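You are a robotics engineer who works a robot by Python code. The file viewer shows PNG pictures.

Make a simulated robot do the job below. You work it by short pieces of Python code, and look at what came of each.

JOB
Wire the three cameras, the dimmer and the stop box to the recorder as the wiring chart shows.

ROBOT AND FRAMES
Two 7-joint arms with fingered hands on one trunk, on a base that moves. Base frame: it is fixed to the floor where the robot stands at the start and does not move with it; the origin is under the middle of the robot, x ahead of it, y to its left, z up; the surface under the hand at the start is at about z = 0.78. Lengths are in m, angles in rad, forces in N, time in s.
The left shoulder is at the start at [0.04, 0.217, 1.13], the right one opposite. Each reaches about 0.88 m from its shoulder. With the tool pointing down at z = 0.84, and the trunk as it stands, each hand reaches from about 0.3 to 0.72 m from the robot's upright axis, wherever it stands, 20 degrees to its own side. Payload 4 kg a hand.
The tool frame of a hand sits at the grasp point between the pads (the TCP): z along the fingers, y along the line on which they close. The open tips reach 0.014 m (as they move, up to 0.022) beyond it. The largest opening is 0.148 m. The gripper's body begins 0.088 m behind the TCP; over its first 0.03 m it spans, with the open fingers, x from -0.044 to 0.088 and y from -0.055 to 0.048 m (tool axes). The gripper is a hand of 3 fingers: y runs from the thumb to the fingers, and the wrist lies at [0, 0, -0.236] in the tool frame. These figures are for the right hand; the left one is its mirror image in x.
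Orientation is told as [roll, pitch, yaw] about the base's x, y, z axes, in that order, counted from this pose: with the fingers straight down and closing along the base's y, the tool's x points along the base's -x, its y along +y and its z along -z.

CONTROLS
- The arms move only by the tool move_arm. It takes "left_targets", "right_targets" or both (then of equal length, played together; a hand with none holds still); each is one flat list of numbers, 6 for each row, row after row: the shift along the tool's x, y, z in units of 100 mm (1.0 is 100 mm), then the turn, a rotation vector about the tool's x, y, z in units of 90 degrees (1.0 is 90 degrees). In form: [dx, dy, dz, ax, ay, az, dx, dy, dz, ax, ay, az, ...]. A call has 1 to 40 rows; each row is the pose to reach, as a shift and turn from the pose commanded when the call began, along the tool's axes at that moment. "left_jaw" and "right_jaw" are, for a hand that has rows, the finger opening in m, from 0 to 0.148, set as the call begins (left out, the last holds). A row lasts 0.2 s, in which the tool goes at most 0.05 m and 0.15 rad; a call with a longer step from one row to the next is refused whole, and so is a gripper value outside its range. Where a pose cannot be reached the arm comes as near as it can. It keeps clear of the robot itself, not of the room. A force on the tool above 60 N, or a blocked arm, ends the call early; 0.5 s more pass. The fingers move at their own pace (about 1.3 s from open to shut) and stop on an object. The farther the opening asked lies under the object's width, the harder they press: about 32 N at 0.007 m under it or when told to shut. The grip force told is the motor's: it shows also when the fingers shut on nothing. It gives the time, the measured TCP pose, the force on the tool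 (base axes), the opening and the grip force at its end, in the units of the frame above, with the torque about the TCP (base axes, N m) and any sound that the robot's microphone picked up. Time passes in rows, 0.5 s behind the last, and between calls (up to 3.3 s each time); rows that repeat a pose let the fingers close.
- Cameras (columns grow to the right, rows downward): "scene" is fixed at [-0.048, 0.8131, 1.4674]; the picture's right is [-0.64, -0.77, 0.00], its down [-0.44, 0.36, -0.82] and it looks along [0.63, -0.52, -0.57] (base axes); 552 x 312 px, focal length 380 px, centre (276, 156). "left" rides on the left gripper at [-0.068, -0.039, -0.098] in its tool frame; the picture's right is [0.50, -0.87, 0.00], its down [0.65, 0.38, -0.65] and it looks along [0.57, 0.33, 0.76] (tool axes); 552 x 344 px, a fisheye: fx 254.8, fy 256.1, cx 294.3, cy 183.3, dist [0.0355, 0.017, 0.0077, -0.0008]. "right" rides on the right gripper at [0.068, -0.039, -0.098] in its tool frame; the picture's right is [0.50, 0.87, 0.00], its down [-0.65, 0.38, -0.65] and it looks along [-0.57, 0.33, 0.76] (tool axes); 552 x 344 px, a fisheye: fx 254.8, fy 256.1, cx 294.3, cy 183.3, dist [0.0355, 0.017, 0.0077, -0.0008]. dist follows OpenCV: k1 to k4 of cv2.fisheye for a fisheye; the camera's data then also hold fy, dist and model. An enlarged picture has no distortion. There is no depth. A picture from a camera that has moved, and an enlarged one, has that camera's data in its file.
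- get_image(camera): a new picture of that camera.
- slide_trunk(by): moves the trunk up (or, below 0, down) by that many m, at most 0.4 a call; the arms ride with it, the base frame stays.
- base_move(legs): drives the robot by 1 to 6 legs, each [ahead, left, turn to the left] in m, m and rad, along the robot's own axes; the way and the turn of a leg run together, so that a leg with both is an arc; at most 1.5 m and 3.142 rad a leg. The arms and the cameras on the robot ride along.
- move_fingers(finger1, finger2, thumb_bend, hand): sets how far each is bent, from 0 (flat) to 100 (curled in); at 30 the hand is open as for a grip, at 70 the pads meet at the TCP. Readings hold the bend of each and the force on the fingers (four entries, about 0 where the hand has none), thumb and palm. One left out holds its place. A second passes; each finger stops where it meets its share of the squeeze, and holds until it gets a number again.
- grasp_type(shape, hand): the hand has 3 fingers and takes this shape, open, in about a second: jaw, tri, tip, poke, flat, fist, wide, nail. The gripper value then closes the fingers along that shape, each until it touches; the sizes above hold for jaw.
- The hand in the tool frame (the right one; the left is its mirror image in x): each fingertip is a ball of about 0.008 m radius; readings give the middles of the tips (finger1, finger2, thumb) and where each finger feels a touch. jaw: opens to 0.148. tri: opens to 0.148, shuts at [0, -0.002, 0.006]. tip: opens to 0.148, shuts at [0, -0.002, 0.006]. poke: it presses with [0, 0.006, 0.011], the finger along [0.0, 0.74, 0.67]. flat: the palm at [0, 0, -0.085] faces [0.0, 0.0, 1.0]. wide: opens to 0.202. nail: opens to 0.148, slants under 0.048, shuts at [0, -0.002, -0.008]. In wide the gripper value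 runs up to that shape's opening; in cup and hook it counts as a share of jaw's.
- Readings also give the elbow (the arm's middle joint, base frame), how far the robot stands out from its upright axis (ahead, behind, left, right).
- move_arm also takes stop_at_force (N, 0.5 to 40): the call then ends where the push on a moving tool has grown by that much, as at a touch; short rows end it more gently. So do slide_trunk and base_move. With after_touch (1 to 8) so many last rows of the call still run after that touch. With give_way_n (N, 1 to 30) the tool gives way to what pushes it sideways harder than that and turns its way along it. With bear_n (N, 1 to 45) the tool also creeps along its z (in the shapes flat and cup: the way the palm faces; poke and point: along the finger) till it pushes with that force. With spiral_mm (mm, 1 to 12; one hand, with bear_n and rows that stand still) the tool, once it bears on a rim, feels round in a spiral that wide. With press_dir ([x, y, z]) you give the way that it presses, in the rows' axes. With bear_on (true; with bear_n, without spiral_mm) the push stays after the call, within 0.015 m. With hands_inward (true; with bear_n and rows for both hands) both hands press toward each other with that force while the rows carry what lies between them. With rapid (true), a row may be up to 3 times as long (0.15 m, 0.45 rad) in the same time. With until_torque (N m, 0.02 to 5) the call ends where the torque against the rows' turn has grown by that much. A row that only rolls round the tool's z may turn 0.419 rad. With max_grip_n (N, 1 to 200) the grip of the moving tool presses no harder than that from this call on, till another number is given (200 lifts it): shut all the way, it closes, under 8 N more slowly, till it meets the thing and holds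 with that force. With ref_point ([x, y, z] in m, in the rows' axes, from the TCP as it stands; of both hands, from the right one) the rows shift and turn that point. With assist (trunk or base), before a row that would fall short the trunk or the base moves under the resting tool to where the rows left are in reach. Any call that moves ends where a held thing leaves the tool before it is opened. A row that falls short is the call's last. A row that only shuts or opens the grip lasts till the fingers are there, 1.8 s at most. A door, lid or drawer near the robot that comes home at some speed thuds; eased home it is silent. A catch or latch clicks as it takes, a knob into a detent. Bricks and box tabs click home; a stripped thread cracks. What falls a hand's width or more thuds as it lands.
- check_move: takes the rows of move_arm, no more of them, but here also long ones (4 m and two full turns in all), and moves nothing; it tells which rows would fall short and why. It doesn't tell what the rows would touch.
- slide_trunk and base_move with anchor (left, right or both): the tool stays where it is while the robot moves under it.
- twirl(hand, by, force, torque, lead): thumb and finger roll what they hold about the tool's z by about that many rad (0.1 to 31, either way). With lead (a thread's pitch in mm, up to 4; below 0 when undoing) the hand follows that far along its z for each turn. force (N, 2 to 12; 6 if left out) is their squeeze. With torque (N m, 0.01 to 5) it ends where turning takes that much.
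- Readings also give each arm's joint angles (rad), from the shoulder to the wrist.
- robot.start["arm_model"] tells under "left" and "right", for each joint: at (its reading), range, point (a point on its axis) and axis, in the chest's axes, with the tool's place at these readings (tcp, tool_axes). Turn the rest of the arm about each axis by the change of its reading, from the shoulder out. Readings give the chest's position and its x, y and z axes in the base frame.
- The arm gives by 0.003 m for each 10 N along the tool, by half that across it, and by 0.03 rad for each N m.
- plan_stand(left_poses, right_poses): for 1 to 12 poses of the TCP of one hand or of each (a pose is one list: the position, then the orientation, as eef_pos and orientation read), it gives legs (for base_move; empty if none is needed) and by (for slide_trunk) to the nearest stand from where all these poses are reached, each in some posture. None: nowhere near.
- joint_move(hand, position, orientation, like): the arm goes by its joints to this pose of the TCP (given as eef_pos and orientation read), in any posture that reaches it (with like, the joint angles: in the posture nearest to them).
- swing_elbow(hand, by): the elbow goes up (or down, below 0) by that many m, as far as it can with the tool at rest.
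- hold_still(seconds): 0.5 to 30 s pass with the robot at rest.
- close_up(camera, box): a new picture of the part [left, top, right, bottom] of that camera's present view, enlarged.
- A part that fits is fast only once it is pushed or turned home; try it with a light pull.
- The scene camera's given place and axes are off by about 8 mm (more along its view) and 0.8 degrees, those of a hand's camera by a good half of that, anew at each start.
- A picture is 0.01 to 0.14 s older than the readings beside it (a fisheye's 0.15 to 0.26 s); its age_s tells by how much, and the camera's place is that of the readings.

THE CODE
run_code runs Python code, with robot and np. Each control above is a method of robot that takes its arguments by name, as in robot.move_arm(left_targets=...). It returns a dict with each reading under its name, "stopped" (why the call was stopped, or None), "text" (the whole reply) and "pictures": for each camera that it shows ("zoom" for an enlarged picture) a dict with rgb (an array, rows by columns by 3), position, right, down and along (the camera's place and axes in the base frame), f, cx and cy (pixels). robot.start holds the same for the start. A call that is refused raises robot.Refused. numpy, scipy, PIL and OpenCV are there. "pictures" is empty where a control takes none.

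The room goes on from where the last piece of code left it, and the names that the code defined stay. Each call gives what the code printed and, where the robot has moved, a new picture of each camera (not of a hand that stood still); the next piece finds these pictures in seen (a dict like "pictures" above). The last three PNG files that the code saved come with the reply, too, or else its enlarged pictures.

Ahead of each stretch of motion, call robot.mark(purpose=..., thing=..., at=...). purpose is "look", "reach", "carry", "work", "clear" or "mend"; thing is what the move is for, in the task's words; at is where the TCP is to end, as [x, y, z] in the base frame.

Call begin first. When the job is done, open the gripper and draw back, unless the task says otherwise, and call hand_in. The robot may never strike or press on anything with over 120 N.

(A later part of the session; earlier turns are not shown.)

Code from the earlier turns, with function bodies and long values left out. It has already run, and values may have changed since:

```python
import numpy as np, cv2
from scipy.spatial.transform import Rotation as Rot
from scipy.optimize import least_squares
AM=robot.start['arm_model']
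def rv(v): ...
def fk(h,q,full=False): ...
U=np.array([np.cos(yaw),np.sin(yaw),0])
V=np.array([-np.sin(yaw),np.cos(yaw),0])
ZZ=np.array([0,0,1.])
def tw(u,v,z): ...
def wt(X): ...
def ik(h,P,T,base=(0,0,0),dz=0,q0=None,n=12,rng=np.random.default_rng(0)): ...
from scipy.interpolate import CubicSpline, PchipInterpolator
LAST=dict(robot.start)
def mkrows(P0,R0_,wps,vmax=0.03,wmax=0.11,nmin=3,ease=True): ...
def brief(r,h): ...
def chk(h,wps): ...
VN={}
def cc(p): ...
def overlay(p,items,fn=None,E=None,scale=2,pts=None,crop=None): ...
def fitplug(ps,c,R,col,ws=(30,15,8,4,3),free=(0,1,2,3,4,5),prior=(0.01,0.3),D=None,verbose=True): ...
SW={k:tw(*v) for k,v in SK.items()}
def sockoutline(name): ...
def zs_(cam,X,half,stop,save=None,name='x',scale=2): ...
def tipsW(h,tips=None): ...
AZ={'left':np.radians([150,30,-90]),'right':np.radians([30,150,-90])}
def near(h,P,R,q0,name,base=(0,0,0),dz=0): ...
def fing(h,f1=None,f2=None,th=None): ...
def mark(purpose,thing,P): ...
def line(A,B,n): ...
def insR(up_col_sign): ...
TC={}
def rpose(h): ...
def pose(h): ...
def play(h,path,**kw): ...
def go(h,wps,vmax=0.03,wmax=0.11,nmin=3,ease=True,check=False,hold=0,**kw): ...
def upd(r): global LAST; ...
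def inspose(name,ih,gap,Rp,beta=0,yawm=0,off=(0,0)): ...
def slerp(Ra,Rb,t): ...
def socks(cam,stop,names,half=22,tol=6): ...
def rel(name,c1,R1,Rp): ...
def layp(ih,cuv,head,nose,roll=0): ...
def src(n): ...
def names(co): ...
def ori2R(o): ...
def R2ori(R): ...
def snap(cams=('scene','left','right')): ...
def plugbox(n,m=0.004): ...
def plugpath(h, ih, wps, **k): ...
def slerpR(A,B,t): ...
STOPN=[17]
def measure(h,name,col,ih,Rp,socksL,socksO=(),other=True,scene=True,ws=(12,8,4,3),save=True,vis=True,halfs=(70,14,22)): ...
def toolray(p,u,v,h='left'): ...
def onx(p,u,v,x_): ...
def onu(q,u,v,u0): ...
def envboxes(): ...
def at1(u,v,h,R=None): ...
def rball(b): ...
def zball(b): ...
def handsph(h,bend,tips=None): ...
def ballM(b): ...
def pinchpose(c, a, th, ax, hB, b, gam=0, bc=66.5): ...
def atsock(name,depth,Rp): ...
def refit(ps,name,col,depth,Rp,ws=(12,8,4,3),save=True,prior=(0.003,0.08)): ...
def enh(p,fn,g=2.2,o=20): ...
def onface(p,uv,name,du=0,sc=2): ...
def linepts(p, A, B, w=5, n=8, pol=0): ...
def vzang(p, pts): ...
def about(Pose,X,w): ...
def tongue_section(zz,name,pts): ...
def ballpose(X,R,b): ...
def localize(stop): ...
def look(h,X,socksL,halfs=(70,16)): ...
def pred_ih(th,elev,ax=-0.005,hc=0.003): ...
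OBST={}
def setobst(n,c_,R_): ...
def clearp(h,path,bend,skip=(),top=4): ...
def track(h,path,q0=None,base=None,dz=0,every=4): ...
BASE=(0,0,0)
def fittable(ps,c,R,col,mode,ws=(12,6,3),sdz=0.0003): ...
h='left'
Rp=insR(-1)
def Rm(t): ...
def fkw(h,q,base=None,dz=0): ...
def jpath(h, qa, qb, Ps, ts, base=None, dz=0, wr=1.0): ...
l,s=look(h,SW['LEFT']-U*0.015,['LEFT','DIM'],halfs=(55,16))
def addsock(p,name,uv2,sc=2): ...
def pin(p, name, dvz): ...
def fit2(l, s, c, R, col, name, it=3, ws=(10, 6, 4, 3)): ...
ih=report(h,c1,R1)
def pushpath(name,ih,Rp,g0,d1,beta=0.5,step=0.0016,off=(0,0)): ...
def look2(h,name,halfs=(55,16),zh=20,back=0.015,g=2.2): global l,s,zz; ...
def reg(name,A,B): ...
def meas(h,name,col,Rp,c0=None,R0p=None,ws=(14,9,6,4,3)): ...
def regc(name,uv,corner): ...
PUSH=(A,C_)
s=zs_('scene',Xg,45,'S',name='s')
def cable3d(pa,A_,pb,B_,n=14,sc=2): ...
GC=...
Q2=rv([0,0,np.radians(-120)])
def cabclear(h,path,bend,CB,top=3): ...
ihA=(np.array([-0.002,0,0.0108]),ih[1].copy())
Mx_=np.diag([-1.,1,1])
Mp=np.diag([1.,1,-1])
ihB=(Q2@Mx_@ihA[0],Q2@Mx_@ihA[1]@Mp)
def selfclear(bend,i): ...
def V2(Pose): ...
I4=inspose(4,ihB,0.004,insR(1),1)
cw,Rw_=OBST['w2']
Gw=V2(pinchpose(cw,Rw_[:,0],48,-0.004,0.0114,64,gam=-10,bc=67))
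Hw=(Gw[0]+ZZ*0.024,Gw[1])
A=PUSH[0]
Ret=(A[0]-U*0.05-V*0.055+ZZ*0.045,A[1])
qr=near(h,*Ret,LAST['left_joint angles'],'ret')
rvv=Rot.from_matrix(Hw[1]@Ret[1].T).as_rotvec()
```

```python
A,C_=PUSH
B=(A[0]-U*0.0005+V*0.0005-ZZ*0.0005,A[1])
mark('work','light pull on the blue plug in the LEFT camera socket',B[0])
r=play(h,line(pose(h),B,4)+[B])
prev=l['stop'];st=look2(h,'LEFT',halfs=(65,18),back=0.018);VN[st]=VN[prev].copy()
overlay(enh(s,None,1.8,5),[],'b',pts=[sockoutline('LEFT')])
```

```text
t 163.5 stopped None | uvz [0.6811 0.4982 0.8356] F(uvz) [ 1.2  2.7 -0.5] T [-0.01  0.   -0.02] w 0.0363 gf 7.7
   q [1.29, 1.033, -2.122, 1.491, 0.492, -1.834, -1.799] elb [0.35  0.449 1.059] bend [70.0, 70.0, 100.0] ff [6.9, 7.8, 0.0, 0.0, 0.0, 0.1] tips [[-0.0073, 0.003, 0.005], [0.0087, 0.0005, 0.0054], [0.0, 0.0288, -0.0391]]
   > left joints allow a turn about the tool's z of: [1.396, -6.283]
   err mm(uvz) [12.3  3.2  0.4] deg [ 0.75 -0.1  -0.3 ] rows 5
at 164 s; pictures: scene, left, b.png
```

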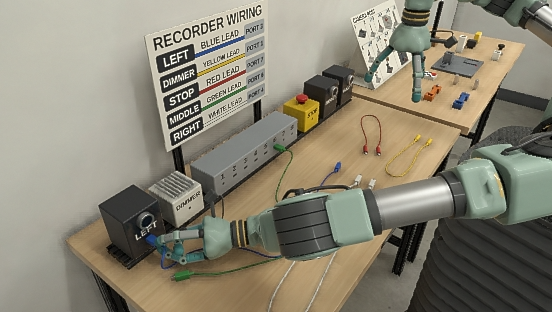

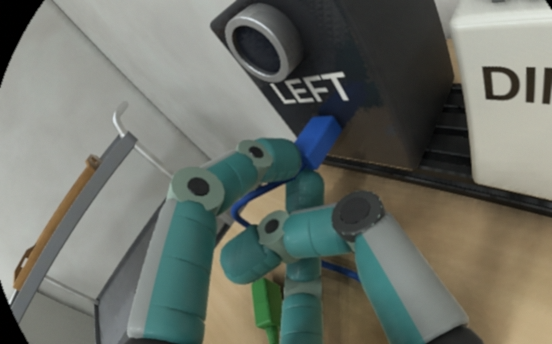

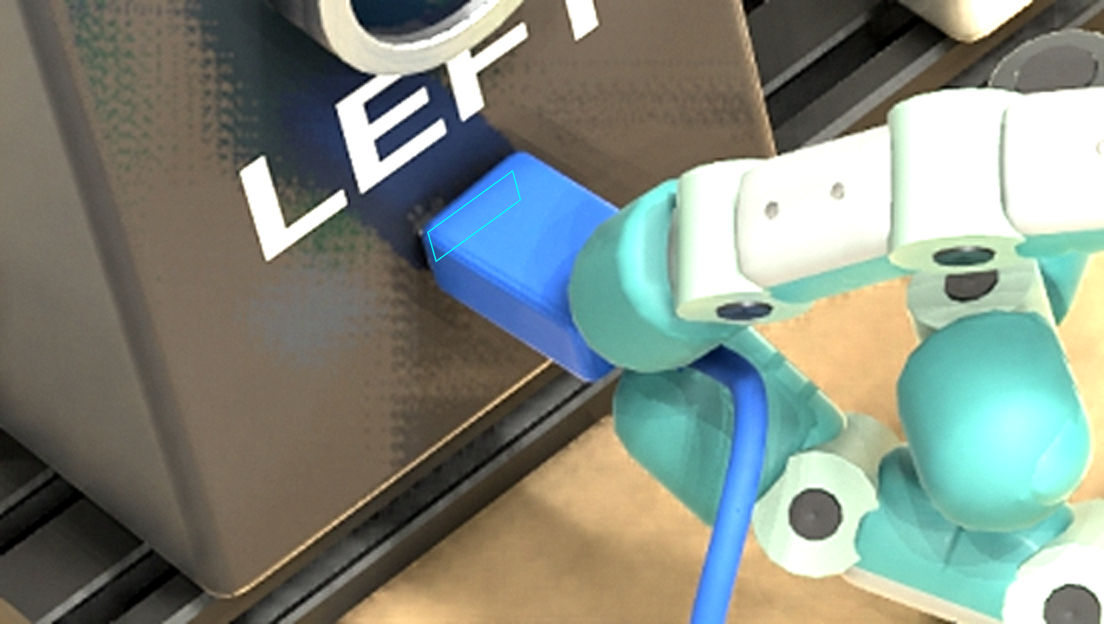

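```python
A=pose(h)
Ret=(A[0]-U*0.05-V*0.06+ZZ*0.05,A[1])
mark('clear','blue plug in the LEFT camera socket',Ret[0])
fing(h,63,63)
A=pose(h)
wps=[(A[0]-U*0.018-V*0.026+ZZ*0.002,A[1]),Ret]
path=mkrows(*A,wps);clearp(h,path,[63,63,100],top=2)
r=go(h,wps,vmax=0.022)
snap(('scene',h))
s=zs_('scene',SW['LEFT']-U*0.02,18,'S',name='s')
c_,R_=atsock('LEFT',0.0094,Rp);c1,R1,Es=fitplug([s],c_,R_,'b',ws=(6,4,3),free=(0,4,5),prior=(0.003,0.1));rel('LEFT',c1,R1,Rp)
overlay(enh(s,None,1.8,5),[(c1,R1,'b')],'b',Es[0])
```

```text
t 164.6 stopped None | uvz [0.6785 0.4973 0.8358] F(uvz) [-0.2  0.5  0.9] T [ 0.01 -0.02  0.01] w 0.0364 gf 0.1
   q [1.288, 1.033, -2.122, 1.494, 0.492, -1.836, -1.798] elb [0.351 0.444 1.057] bend [63.0, 63.0, 100.0] ff [0.0, 0.0, 0.1, 0.1, 0.0, 0.0] tips [[-0.0181, 0.0108, 0.0058], [0.0186, 0.0092, 0.0062], [0.0004, 0.0293, -0.0377]]
   plugs mm: [('g2', 9.6, 'f2pip', 0), ('inLEFT', 13.8, 'f2ball', 0)]
   clearance mm: [('table', np.float64(8.2), 'f2pip', 0), ('LEFTlens', np.float64(34.2), 'f1tip', 0), ('LEFT', np.float64(44.4), 'f1tip', 0)]
t 166.4 stopped None | uvz [0.6263 0.4401 0.8881] F(uvz) [ 0.5 -0.3 -0.6] T [0.03 0.02 0.  ] w 0.0364 gf 0.0
   q [1.269, 1.121, -1.951, 1.878, 0.698, -2.286, -1.735] elb [0.329 0.469 1.064] bend [63.0, 63.0, 100.0] ff [0.0, 0.0, 0.1, 0.0, 0.0, 0.1] tips [[-0.0178, 0.0113, 0.0054], [0.0182, 0.011, 0.0053], [0.0004, 0.0293, -0.0377]]
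   > left joints allow a turn about the tool's z of: [1.571, -6.283]
   err mm(uvz) [0.2 0.5 2.1] deg [-0.11 -0.04 -0.29] rows 6
  fit n [85] med px 1.84 sd(mm,deg) [0.09 0.54 0.34]
tip - socket (u,v,z) mm [8.71 2.81 0.9 ]  roll/pitch/yaw deg [ 0.2 -2.1  6.6]
at 166 s; pictures: scene, left, b.png
```

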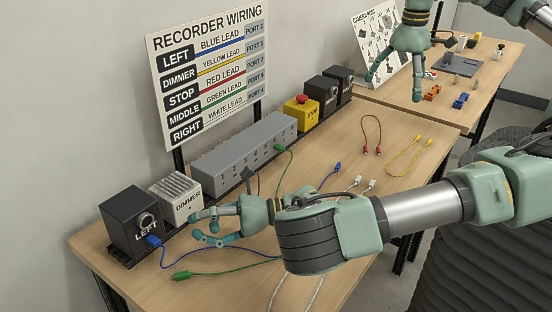

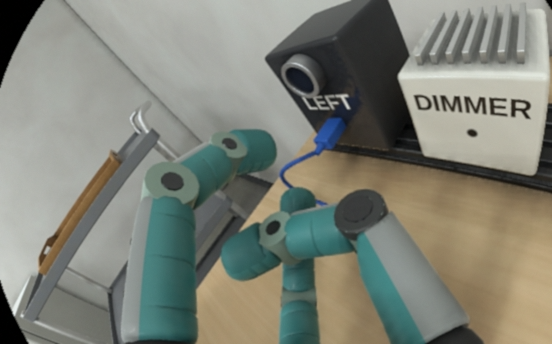

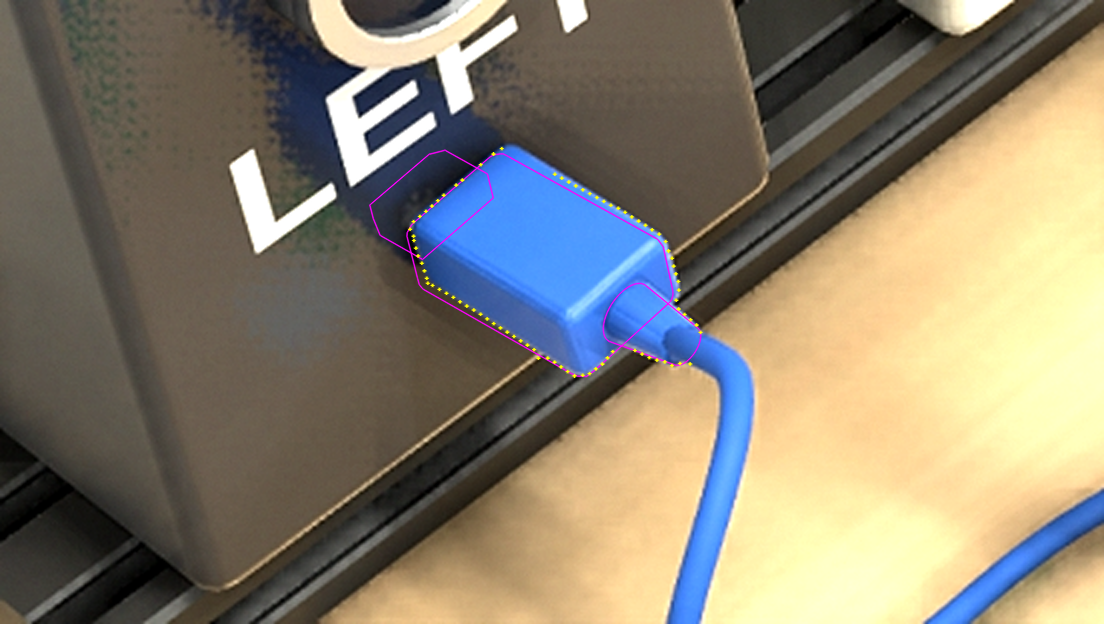

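```python
l,s=look(h,SW['LEFT']-U*0.018,['DIM'],halfs=(30,16))
c_,R_=atsock('LEFT',0.0094,Rp)
c1,R1,Es=fitplug([l,s],c_,R_,'b',ws=(14,8,6,4,3),prior=(0.003,0.1));rel('LEFT',c1,R1,Rp)
c1,R1,Es=fitplug([s],c1,R1,'b',ws=(4,3),prior=(0.0005,0.1));rel('LEFT',c1,R1,Rp)
overlay(enh(l,None,2.2,5),[],'a');overlay(enh(s,None,1.8,5),[(c1,R1,'b')],'b',Es[0])
```

```text
s DIM [-18.   -8.7]
  loc L55 [ 0.6  0.5 -0.3] [-0.04  0.1   0.06] res 0.2
POSE [0.6263 0.4401 0.8881] read [0.6263 0.4401 0.8881] vis [0.6261 0.4399 0.8872]
  fit n [191, 104] med px 0.44 sd(mm,deg) [0.04 0.03 0.02 0.38 0.11 0.1 ]
tip - socket (u,v,z) mm [8.31 0.77 0.96]  roll/pitch/yaw deg [3.8 0.  2.9]
  fit n [106] med px 0.35 sd(mm,deg) [0.36 0.26 0.44 0.92 0.48 0.29]
tip - socket (u,v,z) mm [7.96 1.56 2.31]  roll/pitch/yaw deg [ 4.6 -3.5  5.1]
at 166 s; pictures: a.png, b.png
```

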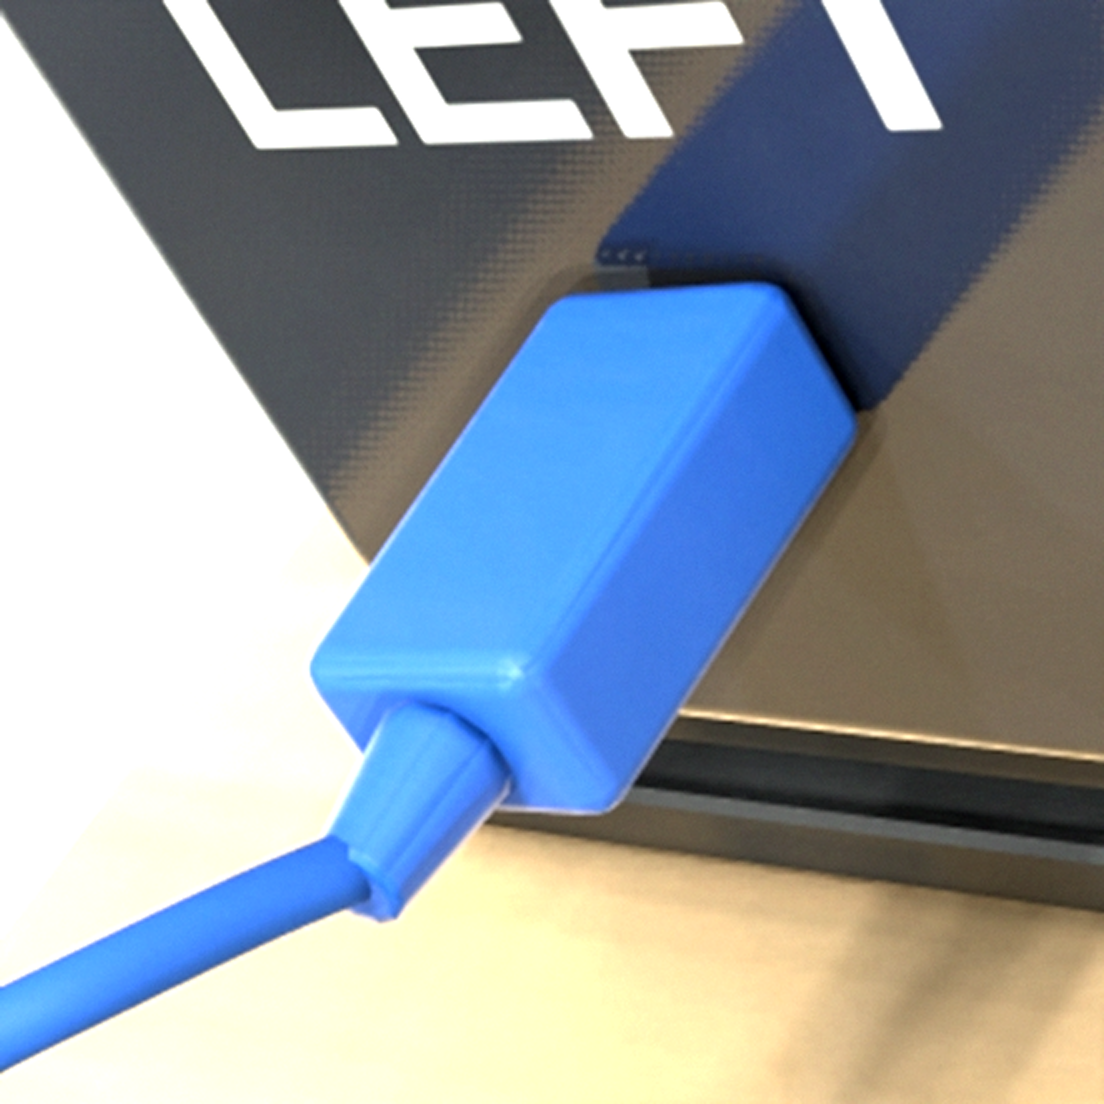

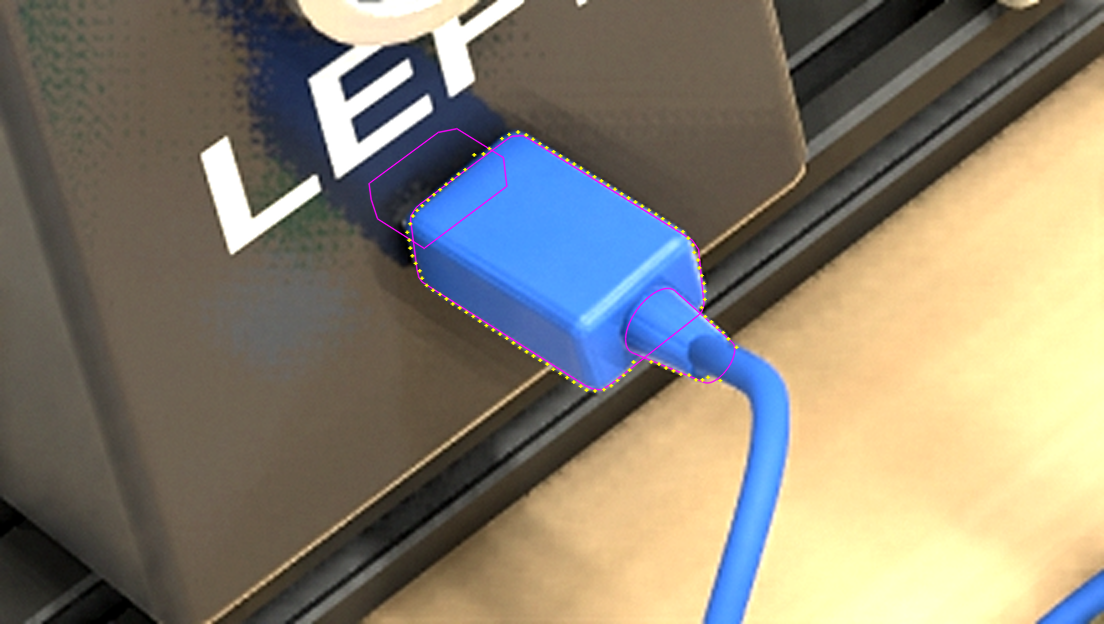

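```python
Ret=pose(h)
rvv=Rot.from_matrix(Hw[1]@Ret[1].T).as_rotvec()
def Rm(t): return rv(rvv*t)@Ret[1]
wps=[(tw(0.56,0.30,0.915),Rm(0.35)),(tw(0.48,0.12,0.90),Rm(0.78)),(Hw[0]+ZZ*0.025+V*0.015,Hw[1]),Hw]
path=go(h,wps,check=True)
clearp(h,path,[100,64,64]);q=track(h,path,every=3)
print('carry')
I4=inspose(4,ihB,0.005,insR(1),1)
rv2=Rot.from_matrix(I4[1]@Gw[1].T).as_rotvec();print(np.degrees(wt(rv2)))
wp2=[(Gw[0]+ZZ*0.04,Gw[1]),(tw(0.52,0.06,0.89),rv(rv2*0.4)@Gw[1]),(tw(0.62,0.14,0.875),rv(rv2*0.9)@Gw[1]),inspose(4,ihB,0.02,insR(1),1,off=(0,0.01)),I4]
p2=mkrows(*Gw,wp2);track(h,p2,q0=q,every=2)
```

```text
26 rows: left hand would fall short: row 16, 17, 18, 19, 20, 21, 22, 23, 24, 25, 26 (row 16: joint 3, 4, 7 at its end (1 is at the shoulder); short by 0.019 m and 0.122 rad; another posture of the arm reaches the last pose; with assist the robot looks for a place from which the rows are in reach)
left fingertips at the last pose, as now bent (base frame): [[0.432, 0.073, 0.834], [0.437, 0.101, 0.811], [0.434, 0.118, 0.858]]
   plugs mm: [('w2', 13.1, 'f2tip', 25), ('w1', 14.3, 'f2dist', 25), ('g2', 75.2, 'f2dip', 0), ('inLEFT', 80.0, 'f2tip', 0)]
   clearance mm: [('table', np.float64(25.6), 'f2tip', 25), ('dim', np.float64(68.0), 'thtip', 0), ('LEFT', np.float64(77.2), 'thtip', 0)]
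    2 [ 1.32  1.16 -2.04  2.01  0.57 -2.22 -1.86] elb [0.32 0.48 1.08] m 0.50 dq 0.08
    5 [ 1.44  1.24 -2.21  2.23  0.31 -2.04 -2.14] elb [0.3  0.5  1.09] m 0.28 dq 0.10
    8 [ 1.55  1.3  -2.36  2.37  0.06 -1.8  -2.41] elb [0.29 0.51 1.11] m 0.14 dq 0.09
    11 [ 1.67  1.34 -2.49  2.44 -0.15 -1.48 -2.69] elb [0.27 0.52 1.12] m 0.07 dq 0.12
   row 14 no ik
   row 15 no ik
   row 16 no ik
   row 17 no ik
   row 18 no ik
   row 19 no ik
   row 20 no ik
   row 21 no ik
   row 22 no ik
   row 23 no ik
   row 24 no ik
   row 25 no ik
carry
[-72.4965  59.9789  58.0002]
   row 0 no ik
   row 1 no ik
   row 2 no ik
   row 3 no ik
   row 4 no ik
    5 [ 1.92  0.87 -2.56  2.27 -0.34 -0.35 -3.  ] elb [0.39 0.41 1.19] m 0.00 dq 0.87
    7 [ 1.72  1.09 -2.28  2.17 -0.43 -0.14 -2.93] elb [0.35 0.46 1.14] m 0.07 dq 0.16
    9 [ 1.36  1.2  -1.86  2.07 -0.42  0.03 -2.92] elb [0.32 0.49 1.09] m 0.09 dq 0.21
    11 [ 1.02  1.23 -1.48  1.99 -0.3   0.13 -2.98] elb [0.29 0.5  1.05] m 0.02 dq 0.18
    13 [ 0.73  1.21 -1.16  1.92 -0.17  0.18 -3.  ] elb [0.28 0.5  1.02] m 0.00 dq 0.15
    15 [ 0.52  1.17 -0.93  1.87 -0.05  0.19 -3.  ] elb [0.26 0.5  1.  ] m 0.00 dq 0.10
    17 [ 0.41  1.11 -0.79  1.81  0.06  0.18 -2.96] elb [0.25 0.49 0.97] m 0.04 dq 0.06
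    19 [ 0.38  1.02 -0.72  1.7   0.14  0.16 -2.9 ] elb [0.26 0.47 0.95] m 0.10 dq 0.07
    21 [ 0.47  0.94 -0.78  1.51  0.13  0.24 -2.88] elb [0.28 0.45 0.93] m 0.12 dq 0.08
    22 [ 0.49  0.92 -0.81  1.47  0.12  0.27 -2.88] elb [0.28 0.44 0.93] m 0.12 dq 0.04
at 166 s; pictures: scene
```

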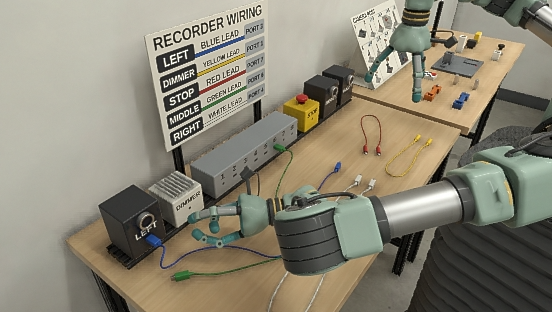

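```python
qr=np.array(LAST['left_joint angles'])
H2=(Hw[0]+ZZ*0.025+V*0.015,Hw[1])
qh=near(h,*H2,[1.0,0.95,-1.45,2.13,-2.43,0.73,-2.01],'hover')
ts=[0.2,0.4,0.6,0.8];Ps=[tw(0.60,0.36,0.905),tw(0.565,0.27,0.915),tw(0.52,0.175,0.912),tw(0.472,0.085,0.893)]
mid,qs=jpath(h,qr,qh,Ps,ts)
for (P_,R_),q in zip(mid,qs): print(wt(P_).round(3),wt(R_[:,2]).round(2),q.round(2))
wps=mid+[H2,Hw]
path=go(h,wps,check=True,wmax=0.125)
clearp(h,path,[100,64,64]);q=track(h,path,every=3)
print('carry');q=near(h,*Gw,q,'grasp')
track(h,p2,q0=q,every=2)
```

```text
hover left [ 1.03  1.02 -1.41  2.35 -2.51  0.88 -1.9 ] elb [0.34 0.45 1.03] m 0.16
[0.6   0.36  0.905] [ 0.96  0.23 -0.14] [ 1.18  1.35 -1.88  2.18  0.06 -1.67 -1.77]
[0.565 0.27  0.915] [ 0.95 -0.3  -0.11] [ 1.08  1.48 -1.83  2.24 -0.59 -1.04 -1.8 ]
[0.52  0.175 0.912] [ 0.65 -0.73 -0.2 ] [ 1.06  1.49 -1.7   2.2  -1.23 -0.39 -1.84]
[0.472 0.085 0.893] [ 0.32 -0.83 -0.45] [ 1.09  1.34 -1.52  2.24 -1.87  0.25 -1.87]
31 rows: left hand would fall short: row 26, 27, 28, 29, 30, 31 (row 26: joint 3, 7 at its end (1 is at the shoulder); short by 0.017 m and 0.122 rad; another posture of the arm reaches the last pose; with assist the robot looks for a place from which the rows are in reach)
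left fingertips at the last pose, as now bent (base frame): [[0.432, 0.073, 0.834], [0.437, 0.101, 0.811], [0.434, 0.118, 0.858]]
   plugs mm: [('w2', 13.1, 'f2tip', 30), ('w1', 14.3, 'f2dist', 30), ('g2', 73.6, 'f2dip', 0), ('inLEFT', 77.5, 'f2tip', 0)]
   clearance mm: [('table', np.float64(25.6), 'f2tip', 30), ('dim', np.float64(66.4), 'thtip', 0), ('LEFT', np.float64(74.9), 'thtip', 0)]
    2 [ 1.3   1.18 -2.    1.98  0.52 -2.11 -1.72] elb [0.32 0.48 1.08] m 0.53 dq 0.09
    5 [ 1.35  1.29 -2.08  2.13  0.21 -1.83 -1.7 ] elb [0.29 0.51 1.09] m 0.38 dq 0.10
    8 [ 1.39  1.39 -2.14  2.23 -0.12 -1.51 -1.72] elb [0.26 0.53 1.1 ] m 0.29 dq 0.13
    11 [ 1.42  1.47 -2.19  2.24 -0.55 -1.11 -1.75] elb [0.23 0.54 1.1 ] m 0.28 dq 0.13
    14 [ 1.46  1.49 -2.21  2.21 -0.91 -0.77 -1.77] elb [0.22 0.54 1.11] m 0.30 dq 0.13
    17 [ 1.52  1.47 -2.19  2.2  -1.24 -0.44 -1.79] elb [0.23 0.54 1.11] m 0.32 dq 0.10
    20 [ 1.6   1.41 -2.19  2.21 -1.44 -0.18 -1.9 ] elb [0.25 0.53 1.12] m 0.30 dq 0.08
    23 [ 1.94  1.19 -2.57  2.24 -1.14 -0.16 -2.31] elb [0.31 0.49 1.16] m 0.00 dq 0.16
    24 [ 1.95  1.11 -2.57  2.27 -0.64 -0.16 -2.85] elb [0.33 0.47 1.17] m 0.00 dq 0.54
   row 25 no ik
   row 26 no ik
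   row 27 no ik
   row 28 no ik
   row 29 no ik
   row 30 no ik
carry
grasp left none
   row 0 no ik
   row 1 no ik
   row 2 no ik
   row 3 no ik
   row 4 no ik
    5 [ 1.93  0.86 -2.57  2.27 -0.36 -0.36 -2.98] elb [0.39 0.41 1.19] m 0.00 dq 0.29
    7 [ 1.72  1.09 -2.29  2.17 -0.45 -0.14 -2.91] elb [0.35 0.46 1.14] m 0.10 dq 0.17
    9 [ 1.36  1.2  -1.86  2.07 -0.45  0.03 -2.89] elb [0.32 0.49 1.09] m 0.11 dq 0.22
    11 [ 1.01  1.23 -1.47  1.99 -0.32  0.13 -2.96] elb [0.29 0.5  1.05] m 0.04 dq 0.18
    13 [ 0.73  1.21 -1.16  1.92 -0.17  0.18 -3.  ] elb [0.28 0.5  1.02] m 0.00 dq 0.15
    15 [ 0.52  1.17 -0.93  1.87 -0.05  0.19 -3.  ] elb [0.26 0.5  1.  ] m 0.00 dq 0.10
    17 [ 0.41  1.11 -0.79  1.81  0.06  0.18 -2.96] elb [0.25 0.49 0.97] m 0.04 dq 0.06
    19 [ 0.38  1.02 -0.72  1.7   0.14  0.16 -2.9 ] elb [0.26 0.47 0.95] m 0.10 dq 0.07
    21 [ 0.47  0.94 -0.78  1.51  0.13  0.24 -2.88] elb [0.28 0.45 0.93] m 0.12 dq 0.08
    22 [ 0.49  0.92 -0.81  1.47  0.12  0.27 -2.88] elb [0.28 0.44 0.93] m 0.12 dq 0.04
at 166 s; pictures: scene
```

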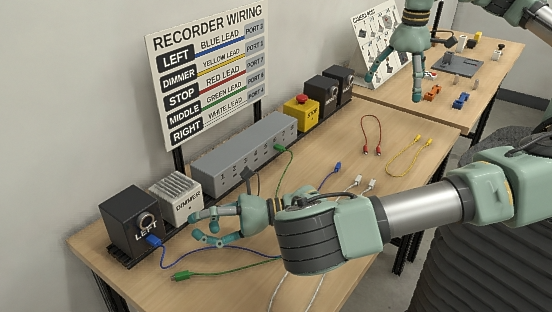

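```python
def jac(h,q):
    P,T,pts,axs=fk(h,q,True);return np.vstack([np.cross(axs,P-pts).T,axs.T])
def wpath(h,A,q0,Pvia,Bp,qg,n=24,base=None,dz=0,win=0.3,relax=0.0,verbose=True):
    """poses from A to Bp, TCP through Pvia; wrist joints go to those of posture qg, with j5/j7 held while j6 crosses 0"""
    base=BASE if base is None else base;lo,hi=np.array(AM[h]['range']).T
    s0=ik(h,*A,base,dz,q0=np.array(q0),n=1)[0][0];qe=ik(h,*Bp,base,dz,q0=np.array(qg),n=1)[0][0]
    PP=np.array([A[0]]+list(Pvia)+[Bp[0]]);sg=np.r_[0,np.cumsum(np.linalg.norm(np.diff(PP,axis=0),axis=1))];cs=PchipInterpolator(sg/sg[-1],PP)
    tt=np.linspace(0,1,n+1)
    for it in range(4):
        j6=s0[5]+(qe[5]-s0[5])*tt
        wt_=np.clip((np.abs(j6)-win*0.5)/win,0.0,1) if s0[5]*qe[5]<0 else np.ones(n+1)
        cu=np.r_[0,np.cumsum((wt_[1:]+wt_[:-1])/2)];cu/=cu[-1]
        q=s0.copy();qs=[];out=[]
        for k in range(1,n+1):
            w_=np.array([s0[4]+(qe[4]-s0[4])*cu[k],j6[k],s0[6]+(qe[6]-s0[6])*cu[k]]);nv=np.linalg.svd(jac(h,q))[2][-1];qp=q.copy();P_=cs(tt[k])
            r=least_squares(lambda a_:np.r_[(fkw(h,np.r_[a_,w_],base,dz)[0]-P_)*300,(np.r_[a_,w_]-qp)@nv*1.0,(a_-qp[:4])*0.15],np.clip(q[:4],lo[:4]+.02,hi[:4]-.02),bounds=(lo[:4]+.01,hi[:4]-.01))
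            q=np.r_[r.x,w_];qs.append(q);out.append((P_,fkw(h,q,base,dz)[1]))
        e=Rot.from_matrix(Bp[1]@out[-1][1].T).as_rotvec()
        if np.linalg.norm(e)<0.03: break
        W=np.array([1,1,1,.3,.05,.05,.05])
        qe=least_squares(lambda x_:np.r_[(fkw(h,x_,base,dz)[0]-Bp[0])*300,Rot.from_matrix(fkw(h,x_,base,dz)[1]@Bp[1].T).as_rotvec()*30,(x_-q)*W],np.clip(q,lo+.02,hi-.02),bounds=(lo+.01,hi-.01)).x
    out=[(P_,rv(e*max(0,(k+1)/n-0.7)/0.3)@R_) for k,(P_,R_) in enumerate(out)]
    if verbose:
        tot=sum(np.linalg.norm(Rot.from_matrix(a_[1].T@b_[1]).as_rotvec()) for a_,b_ in zip([A]+out,out));print('  it',it,'end err %.2f'%np.linalg.norm(e),'turn %.0f deg'%np.degrees(tot))
        for k in range(3,n,4): print('  ',k,wt(out[k][0]).round(3),wt(out[k][1][:,2]).round(2),qs[k].round(2))
    return out,qs
mid,qs=wpath(h,Ret,qr,Ps,H2,qh)
wps=mid[1::2]+[Hw]
path=go(h,wps,check=True,wmax=0.135)
clearp(h,path,[100,64,64]);q=track(h,path,every=3)
print('joint line');
for t in np.linspace(0,1,6):
    P_,R_=fkw(h,qr+(qh-qr)*t);print(wt(P_).round(3),wt(R_[:,2]).round(2))
```

```text
it 1 end err 0.02 turn 173 deg
   3 [0.601 0.364 0.904] [ 0.98  0.21 -0.01] [ 1.34  1.29 -2.18  2.12 -0.05 -1.8  -1.63]
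   7 [0.572 0.287 0.914] [ 0.95 -0.31  0.07] [ 1.43  1.4  -2.35  2.09 -0.8  -1.33 -1.52]
   11 [0.539 0.212 0.914] [ 0.68 -0.74 -0.01] [ 1.61  1.43 -2.44  2.   -1.55 -0.85 -1.41]
   15 [0.501 0.14  0.907] [ 0.37 -0.88 -0.3 ] [ 1.92  1.35 -2.56  2.07 -2.28 -0.38 -1.31]
   19 [0.464 0.07  0.888] [ 0.22 -0.78 -0.59] [ 1.98  1.11 -2.52  2.24 -2.42  0.09 -1.29]
   23 [0.431 0.004 0.85 ] [ 0.23 -0.71 -0.67] [ 1.62  0.95 -2.17  2.35 -2.85  0.56 -1.22]
28 rows: every row is in reach
left fingertips at the last pose, as now bent (base frame): [[0.432, 0.073, 0.834], [0.437, 0.101, 0.811], [0.434, 0.118, 0.858]]
   plugs mm: [('w2', 13.1, 'f2tip', 27), ('w1', 14.3, 'f2dist', 27), ('g2', 73.9, 'f2dip', 0), ('inLEFT', 78.0, 'f2tip', 0)]
   clearance mm: [('table', np.float64(25.6), 'f2tip', 27), ('dim', np.float64(66.7), 'thtip', 0), ('LEFT', np.float64(75.5), 'thtip', 0)]
    2 [ 1.29  1.18 -2.03  1.98  0.47 -2.13 -1.7 ] elb [0.32 0.48 1.07] m 0.53 dq 0.12
    5 [ 1.34  1.28 -2.16  2.11  0.01 -1.84 -1.64] elb [0.29 0.51 1.09] m 0.40 dq 0.16
    8 [ 1.39  1.37 -2.29  2.12 -0.52 -1.5  -1.56] elb [0.26 0.52 1.09] m 0.27 dq 0.18
    11 [ 1.48  1.41 -2.39  2.05 -1.05 -1.17 -1.48] elb [0.25 0.53 1.1 ] m 0.18 dq 0.18
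    14 [ 1.62  1.42 -2.45  2.   -1.55 -0.86 -1.41] elb [0.24 0.53 1.11] m 0.12 dq 0.16
    17 [ 1.83  1.39 -2.54  2.02 -2.   -0.58 -1.35] elb [0.26 0.53 1.13] m 0.02 dq 0.15
    20 [ 1.97  1.28 -2.57  2.14 -2.39 -0.21 -1.3 ] elb [0.29 0.51 1.15] m 0.00 dq 0.17
    23 [ 1.91  1.   -2.42  2.29 -2.49  0.29 -1.28] elb [0.36 0.44 1.18] m 0.14 dq 0.16
    26 [ 1.51  0.93 -2.07  2.32 -2.86  0.62 -1.29] elb [0.39 0.41 1.1 ] m 0.00 dq 0.11
    27 [ 1.46  0.92 -2.04  2.3  -2.86  0.63 -1.32] elb [0.39 0.41 1.09] m 0.00 dq 0.05
joint line
[0.623 0.441 0.894] [ 0.71  0.7  -0.06]
[0.676 0.283 0.913] [ 0.99  0.16 -0.05]
[0.631 0.098 0.964] [ 0.85 -0.51  0.08]
[ 0.502 -0.021  0.971] [ 0.37 -0.93  0.03]
[ 0.41  -0.04   0.908] [ 0.06 -0.94 -0.33]
[0.431 0.004 0.85 ] [ 0.23 -0.71 -0.67]
at 166 s; pictures: scene
```

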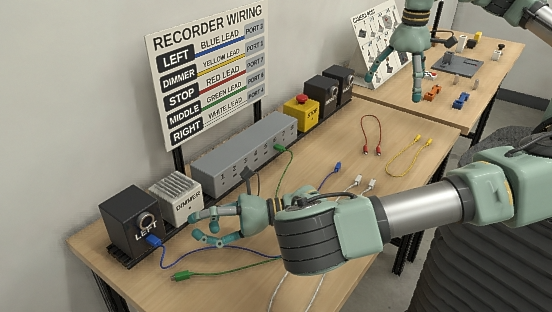

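```python
qh=near(h,*H2,[1.1,1.0,-1.5,2.3,1.0,-0.8,1.7],'hover')
Ps=[tw(0.61,0.36,0.91),tw(0.585,0.27,0.92),tw(0.545,0.175,0.912),tw(0.485,0.085,0.89)]
mid,qs=wpath(h,Ret,qr,Ps,H2,qh)
wps=mid[1::2]+[Hw]
path=mkrows(*Ret,wps,wmax=0.135);print(len(path))
chk(h,path[1::2][:40])
clearp(h,path,[100,64,64]);q=track(h,path,every=4)
q=near(h,*Gw,q,'grasp')
Hi=inspose(4,ihB,0.03,insR(1),1,off=(0,0.025))
m2,qs2=wpath(h,(Gw[0]+ZZ*0.04,Gw[1]),q,[tw(0.50,0.05,0.885),tw(0.58,0.115,0.89)],Hi,[1.07,1.02,-1.76,1.47,1.18,0.65,2.48],n=16)
p2=mkrows(*Gw,[(Gw[0]+ZZ*0.04,Gw[1])]+m2[1::2]+[I4]);track(h,p2,q0=q,every=3)
```

```text
hover left [ 1.11  1.03 -1.51  2.35  1.05 -0.84  1.74] elb [0.35 0.45 1.04] m 0.16
  it 1 end err 0.03 turn 285 deg
   3 [0.61  0.362 0.91 ] [ 0.8   0.49 -0.36] [ 1.27  1.21 -1.71  2.17  0.78 -2.06 -1.18]
   7 [0.589 0.282 0.92 ] [ 0.83  0.21 -0.52] [ 1.25  1.23 -1.54  2.34  0.87 -1.86 -0.62]
   11 [0.559 0.205 0.916] [ 0.78 -0.07 -0.63] [ 1.2   1.21 -1.41  2.42  0.95 -1.65 -0.06]
   15 [0.519 0.133 0.904] [ 0.65 -0.32 -0.69] [ 1.12  1.17 -1.31  2.46  1.04 -1.45  0.49]
   19 [0.473 0.067 0.883] [ 0.45 -0.53 -0.71] [ 1.01  1.1  -1.23  2.44  1.12 -1.24  1.05]
   23 [0.431 0.004 0.85 ] [ 0.23 -0.71 -0.67] [ 0.85  0.99 -1.16  2.35  1.21 -1.03  1.61]
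48
left hand would fall short: row 16 (row 16: the arm would meet the other arm; short by 0.017 m and 4.224 rad; another posture of the arm reaches the last pose; with assist the robot looks for a place from which the rows are in reach)
left fingertips at the last pose, as now bent (base frame): [[0.432, 0.073, 0.834], [0.437, 0.101, 0.811], [0.434, 0.118, 0.858]]
   plugs mm: [('w2', 13.1, 'f2tip', 47), ('w1', 14.3, 'f2dist', 47), ('g2', 73.5, 'f2dip', 0), ('inLEFT', 76.9, 'f2tip', 0)]
   clearance mm: [('table', np.float64(25.6), 'f2tip', 47), ('dim', np.float64(65.7), 'thtip', 0), ('LEFT', np.float64(73.8), 'thtip', 0)]
    3 [ 1.27  1.15 -1.87  1.97  0.73 -2.21 -1.58] elb [0.33 0.48 1.07] m 0.55 dq 0.06
    7 [ 1.27  1.19 -1.76  2.11  0.76 -2.12 -1.32] elb [0.32 0.49 1.08] m 0.40 dq 0.07
    11 [ 1.27  1.22 -1.66  2.22  0.81 -2.01 -1.03] elb [0.31 0.49 1.08] m 0.29 dq 0.07
    15 [ 1.26  1.23 -1.57  2.31  0.85 -1.89 -0.72] elb [0.31 0.49 1.08] m 0.20 dq 0.08
    19 [ 1.23  1.23 -1.49  2.38  0.9  -1.77 -0.4 ] elb [0.31 0.49 1.08] m 0.14 dq 0.08
    23 [ 1.2   1.21 -1.42  2.42  0.95 -1.65 -0.06] elb [0.31 0.49 1.08] m 0.09 dq 0.08
    27 [ 1.15  1.19 -1.35  2.45  1.   -1.53  0.27] elb [0.31 0.49 1.07] m 0.06 dq 0.09
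    31 [ 1.1   1.16 -1.29  2.46  1.06 -1.41  0.6 ] elb [0.32 0.48 1.06] m 0.05 dq 0.08
    35 [ 1.03  1.13 -1.24  2.46  1.1  -1.28  0.92] elb [0.32 0.47 1.05] m 0.06 dq 0.08
    39 [ 0.95  1.08 -1.2   2.42  1.14 -1.16  1.23] elb [0.33 0.46 1.03] m 0.09 dq 0.07
    43 [ 0.87  1.03 -1.15  2.37  1.22 -1.04  1.54] elb [0.33 0.45 1.  ] m 0.15 dq 0.08
    47 [ 0.78  0.93 -1.16  2.3   1.12 -1.01  1.62] elb [0.33 0.43 0.97] m 0.21 dq 0.02
grasp left [ 0.73  0.92 -1.17  2.26  1.06 -0.96  1.57] elb [0.32 0.43 0.96] m 0.25
  it 3 end err 0.82 turn 162 deg
   3 [0.48  0.033 0.879] [ 0.43 -0.77 -0.46] [ 0.54  1.07 -0.86  2.32  0.93 -0.73  2.2 ]
   7 [0.534 0.08  0.888] [ 0.64 -0.74 -0.2 ] [ 0.11  0.95 -0.43  2.19  0.71 -0.43  2.75]
   11 [0.593 0.122 0.889] [ 0.84 -0.53  0.12] [-0.05  0.43 -0.08  1.97  0.62 -0.12  2.98]
   15 [0.658 0.147 0.858] [ 0.71 -0.7  -0.08] [ 0.09  0.38 -0.13  1.64  0.61  0.18  2.99]
    2 [ 0.82  0.94 -1.15  2.33  1.16 -1.04  1.65] elb [0.33 0.43 0.98] m 0.18 dq 0.04
    5 [ 0.71  1.01 -1.03  2.34  1.07 -0.91  1.88] elb [0.31 0.45 0.98] m 0.17 dq 0.09
    8 [ 0.58  1.05 -0.89  2.33  0.98 -0.79  2.11] elb [0.28 0.47 0.97] m 0.18 dq 0.08
    11 [ 0.43  1.06 -0.75  2.29  0.9  -0.67  2.32] elb [0.26 0.48 0.96] m 0.22 dq 0.07
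    14 [ 0.26  1.03 -0.58  2.25  0.84 -0.56  2.51] elb [0.24 0.48 0.94] m 0.27 dq 0.06
    17 [ 0.11  0.93 -0.4   2.2   0.8  -0.47  2.65] elb [0.21 0.47 0.91] m 0.32 dq 0.06
    20 [-0.01  0.78 -0.25  2.15  0.77 -0.4   2.75] elb [0.18 0.44 0.87] m 0.25 dq 0.06
    23 [-0.06  0.6  -0.14  2.09  0.76 -0.31  2.81] elb [0.15 0.4  0.83] m 0.19 dq 0.05
    26 [ 0.01  0.62 -0.18  1.92  0.8  -0.11  2.82] elb [0.17 0.4  0.83] m 0.18 dq 0.09
    29 [ 0.44  1.02 -0.8   1.68  0.7   0.17  2.92] elb [0.26 0.47 0.95] m 0.08 dq 0.25
    32 [ 0.6   0.97 -1.02  1.47  0.58  0.32  2.99] elb [0.3  0.45 0.95] m 0.01 dq 0.04
at 166 s; pictures: scene
```

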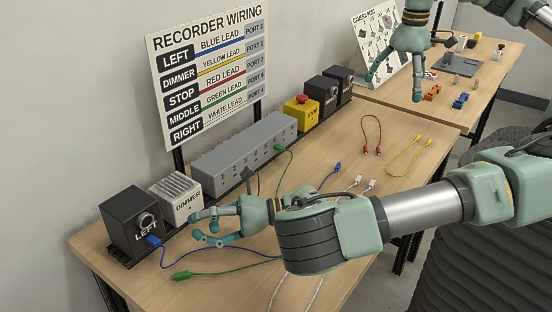

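```python
for qa in([0.78,0.92,-1.16,2.13,-2.41,0.89,-2.21],[1.14,0.95,-1.64,2.13,-2.47,0.64,-1.86],[1.39,0.92,-1.97,2.13,-2.65,0.49,-1.51],[1.3,0.95,-1.85,2.2,0.95,-0.6,1.75]):
    q=near(h,*Gw,qa,'grasp')
    p2=mkrows(*Gw,wp2);track(h,p2,q0=q,every=5)
```

```text
grasp left [ 0.71  0.91 -1.15  2.26 -2.59  0.97 -2.09] elb [0.32 0.43 0.95] m 0.25
    4 [ 0.78  0.99 -1.04  2.31 -2.4   0.97 -2.02] elb [0.32 0.45 0.98] m 0.20 dq 0.09
    9 [ 0.53  1.11 -0.79  2.07 -1.72  0.51 -2.01] elb [0.27 0.49 0.99] m 0.45 dq 0.14
    14 [ 0.26  1.03 -0.49  1.9  -1.24  0.4  -2.09] elb [0.24 0.48 0.95] m 0.62 dq 0.06
    19 [ 0.24  0.89 -0.42  1.7  -1.06  0.26 -1.87] elb [0.24 0.45 0.9 ] m 0.81 dq 0.07
    22 [ 0.31  0.75 -0.38  1.47 -1.05  0.4  -2.  ] elb [0.26 0.41 0.88] m 1.01 dq 0.04
grasp left [ 1.05  0.96 -1.59  2.26 -2.68  0.76 -1.75] elb [0.35 0.43 1.01] m 0.18
    4 [ 1.16  1.05 -1.53  2.31 -2.46  0.72 -1.72] elb [0.35 0.45 1.05] m 0.20 dq 0.08
    9 [ 0.99  1.21 -1.4   2.07 -1.51  0.21 -1.97] elb [0.3  0.49 1.05] m 0.45 dq 0.31
    14 [ 0.4   1.13 -0.73  1.9  -0.85  0.26 -2.35] elb [0.25 0.49 0.98] m 0.62 dq 0.09
    19 [ 0.3   0.96 -0.55  1.7  -0.63  0.18 -2.2 ] elb [0.25 0.46 0.92] m 0.80 dq 0.07
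    22 [ 0.37  0.83 -0.55  1.47 -0.65  0.3  -2.26] elb [0.27 0.43 0.9 ] m 0.74 dq 0.04
grasp left [ 1.29  0.93 -1.9   2.26 -2.84  0.65 -1.45] elb [0.38 0.42 1.06] m 0.03
    4 [ 1.44  1.03 -1.89  2.31 -2.6   0.57 -1.43] elb [0.36 0.44 1.09] m 0.20 dq 0.08
    9 [ 1.46  1.19 -1.98  2.07 -2.15 -0.05 -1.13] elb [0.32 0.48 1.1 ] m 0.45 dq 0.12
    14 [ 1.32  1.22 -1.95  1.9  -1.87 -0.41 -0.81] elb [0.31 0.49 1.08] m 0.61 dq 0.07
    19 [ 1.14  1.14 -1.83  1.7  -1.51 -0.62 -0.57] elb [0.32 0.48 1.05] m 0.74 dq 0.08
    22 [ 1.11  1.02 -1.84  1.47 -1.57 -0.69 -0.34] elb [0.34 0.44 1.03] m 0.73 dq 0.04
grasp left [ 1.17  0.95 -1.75  2.26  0.76 -0.7   1.9 ] elb [0.37 0.42 1.03] m 0.25
    4 [ 1.32  1.04 -1.73  2.31  0.95 -0.63  1.89] elb [0.36 0.45 1.07] m 0.20 dq 0.09
    9 [ 1.49  1.18 -2.02  2.07  1.11  0.07  1.84] elb [0.32 0.48 1.1 ] m 0.45 dq 0.16
    14 [ 1.43  1.2  -2.11  1.89  1.12  0.48  2.05] elb [0.32 0.49 1.09] m 0.46 dq 0.06
    19 [ 1.3   1.11 -2.06  1.7   1.36  0.73  2.22] elb [0.33 0.47 1.07] m 0.51 dq 0.07
    22 [ 1.25  0.98 -2.07  1.47  1.29  0.81  2.4 ] elb [0.36 0.44 1.05] m 0.49 dq 0.04
at 166 s; pictures: none, as the robot has not moved
```

```python
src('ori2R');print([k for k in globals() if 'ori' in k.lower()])
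H3=(Hw[0]+ZZ*0.012,Hw[1])
qh=near(h,*H3,[0.9,1.0,-1.3,2.3,-2.5,0.9,-1.95],'hover')
jl=[fkw(h,qr+(qh-qr)*t) for t in np.linspace(0,1,31)]
for P_,R_ in jl[::3]: print(wt(P_).round(3),wt(R_[:,2]).round(2),'cam',wt(P_+R_@TC['left'][0]).round(2))
clearp(h,jl,[100,64,64])
print('right tips',[wt(t).round(3) for t in tipsW('right')])
```

```text
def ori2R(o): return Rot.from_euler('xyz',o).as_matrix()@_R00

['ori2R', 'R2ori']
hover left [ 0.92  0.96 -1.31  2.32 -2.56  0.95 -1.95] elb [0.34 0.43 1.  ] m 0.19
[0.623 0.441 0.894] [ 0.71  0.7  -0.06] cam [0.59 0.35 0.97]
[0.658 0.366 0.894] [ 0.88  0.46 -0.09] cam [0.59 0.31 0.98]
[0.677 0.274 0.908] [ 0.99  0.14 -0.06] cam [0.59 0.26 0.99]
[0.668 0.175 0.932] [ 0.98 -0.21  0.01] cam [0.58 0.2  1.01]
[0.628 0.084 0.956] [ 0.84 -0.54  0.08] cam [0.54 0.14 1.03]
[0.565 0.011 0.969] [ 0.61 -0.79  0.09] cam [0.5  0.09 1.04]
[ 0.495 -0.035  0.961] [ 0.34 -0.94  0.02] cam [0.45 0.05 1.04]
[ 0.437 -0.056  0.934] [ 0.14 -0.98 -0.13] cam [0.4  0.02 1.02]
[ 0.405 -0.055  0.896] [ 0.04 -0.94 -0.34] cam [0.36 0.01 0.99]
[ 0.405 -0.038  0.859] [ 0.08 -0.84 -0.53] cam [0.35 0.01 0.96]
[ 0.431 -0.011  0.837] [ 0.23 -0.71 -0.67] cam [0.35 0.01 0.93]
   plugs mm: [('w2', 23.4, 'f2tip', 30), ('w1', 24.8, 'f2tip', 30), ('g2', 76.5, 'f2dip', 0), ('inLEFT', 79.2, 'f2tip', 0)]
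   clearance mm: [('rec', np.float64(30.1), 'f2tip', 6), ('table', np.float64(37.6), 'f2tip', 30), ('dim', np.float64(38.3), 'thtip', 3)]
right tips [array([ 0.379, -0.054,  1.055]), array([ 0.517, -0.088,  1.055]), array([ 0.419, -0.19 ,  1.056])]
at 166 s; pictures: none, as the robot has not moved
```

```python
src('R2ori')
mark('reach','white lead plug',Gw[0])
fing(h,None,64,64)
fing(h,100,None,None)
o_=R2ori(H3[1]);assert np.allclose(ori2R(o_),H3[1],atol=1e-3)
r=upd(robot.joint_move(hand=h,position=[float(v) for v in H3[0]],orientation=[float(v) for v in o_],like=[float(v) for v in qh]));brief(r,h)
print(wt(rpose(h)[0]-H3[0])*1000)
```

```text
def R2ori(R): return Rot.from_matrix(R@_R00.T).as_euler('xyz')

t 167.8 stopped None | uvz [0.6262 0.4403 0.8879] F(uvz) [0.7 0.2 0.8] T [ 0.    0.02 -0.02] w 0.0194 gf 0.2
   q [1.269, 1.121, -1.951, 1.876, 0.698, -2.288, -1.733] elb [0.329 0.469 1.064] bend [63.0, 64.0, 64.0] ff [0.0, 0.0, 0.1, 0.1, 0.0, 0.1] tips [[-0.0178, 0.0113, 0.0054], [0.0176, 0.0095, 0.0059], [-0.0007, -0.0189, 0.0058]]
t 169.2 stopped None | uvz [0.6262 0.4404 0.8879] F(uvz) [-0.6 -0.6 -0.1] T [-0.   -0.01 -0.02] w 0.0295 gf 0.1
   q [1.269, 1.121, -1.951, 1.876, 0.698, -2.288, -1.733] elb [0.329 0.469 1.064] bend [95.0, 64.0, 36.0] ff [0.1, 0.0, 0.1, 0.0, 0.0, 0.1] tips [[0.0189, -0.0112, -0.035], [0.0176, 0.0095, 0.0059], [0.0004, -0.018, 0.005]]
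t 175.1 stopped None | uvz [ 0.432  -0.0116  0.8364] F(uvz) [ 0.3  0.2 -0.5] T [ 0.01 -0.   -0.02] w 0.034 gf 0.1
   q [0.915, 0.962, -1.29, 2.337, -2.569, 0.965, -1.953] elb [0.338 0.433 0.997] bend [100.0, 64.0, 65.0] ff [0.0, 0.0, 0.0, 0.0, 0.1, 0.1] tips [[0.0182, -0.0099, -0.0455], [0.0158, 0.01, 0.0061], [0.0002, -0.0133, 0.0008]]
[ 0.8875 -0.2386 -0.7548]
at 175 s; pictures: scene, left
```

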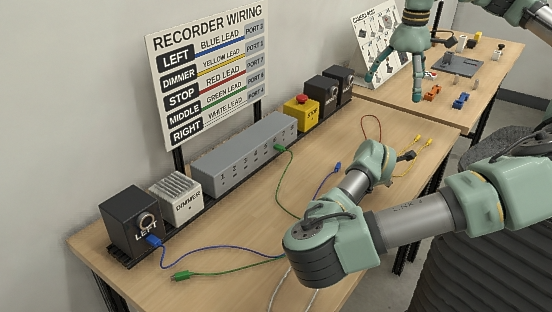

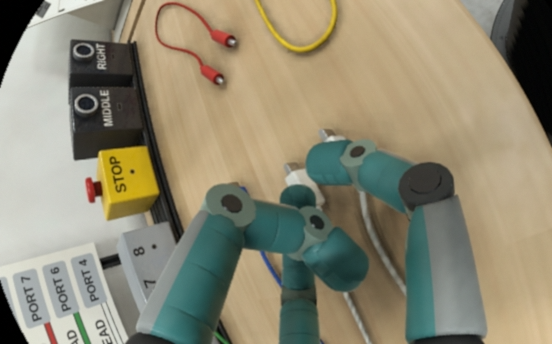

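```python
print(r['text'])
snap()
STOPN[0]+=1;st='L'+str(STOPN[0]);socks(h,st,['STOP',8,7]);localize(st)
l=zs_(h,pose(h)[0]-ZZ*0.01,100,st,name='l');overlay(l,[(*OBST['w2'],'w'),(*OBST['w1'],'w')],'a')
s=zs_('scene',pose(h)[0],40,'S',name='s');overlay(s,[(*OBST['w2'],'w')],'b')
rr_=zs_('right',pose(h)[0]-ZZ*0.02,55,'R0',name='rr');overlay(rr_,[(*OBST['w2'],'w'),(*OBST['w1'],'w')],'c')
```

```text
clock: 175.1
left_eef_pos: [0.4228, 0.0894, 0.8364]
left_orientation: [0.504, -0.702, -1.731]
left_contact_force: [0.2, 0.3, -0.5]
left_torque: [0.01, 0.0, -0.02]
left_grip_width: 0.034
left_gripper_force: 0.1
left_shape: fingers
left_bend: [100.0, 64.0, 65.0]
left_finger forces: [0.0, 0.0, 0.0, 0.0, 0.1, 0.1]
left_fingertips: [[0.0182, -0.0099, -0.0455], [0.0158, 0.01, 0.0061], [0.0002, -0.0133, 0.0008]]
left_joint angles: [0.915, 0.962, -1.29, 2.337, -2.569, 0.965, -1.953]
left_elbow: [0.2275, 0.4994, 0.997]
right_eef_pos: [0.4519, -0.0056, 1.0617]
right_orientation: [-0.001, 0.002, -0.001]
right_contact_force: [-0.4, -0.2, 0.5]
right_torque: [0.02, 0.04, 0.01]
right_grip_width: 0.1477
right_gripper_force: 0.1
right_shape: jaw
right_bend: [30.0, 30.0, 30.0]
right_finger forces: [0.1, 0.1, 0.1, 0.1, 0.0, 0.0]
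right_fingertips: [[0.0707, 0.0413, 0.0065], [-0.0711, 0.0403, 0.0065], [-0.0001, -0.0819, 0.0061]]
right_joint angles: [1.908, 0.237, -1.489, 1.63, -1.957, 2.11, 2.279]
right_elbow: [0.3811, -0.274, 1.2503]
trunk travel left (down, up): [-0.3, 0.205]
robot x, y, heading: [-0.0004, -0.0024, -0.001]
stands out: [0.535, 0.276, 0.571, 0.331]
chest position: [0.005, 0.0011, 1.1291]
chest axes: [[1.0, 0.0, -0.0042], [0.0, 1.0, -0.0012], [0.0042, 0.0012, 1.0]]
  s STOP [6.2 0.3]  s 8 [ 5.4 -6.6]  s 7 None
  loc L56 [ 0.2  0.3 -0.7] [-0.06 -0.07 -0.01] res 1.8
at 175 s; pictures: a.png, b.png, c.png
```

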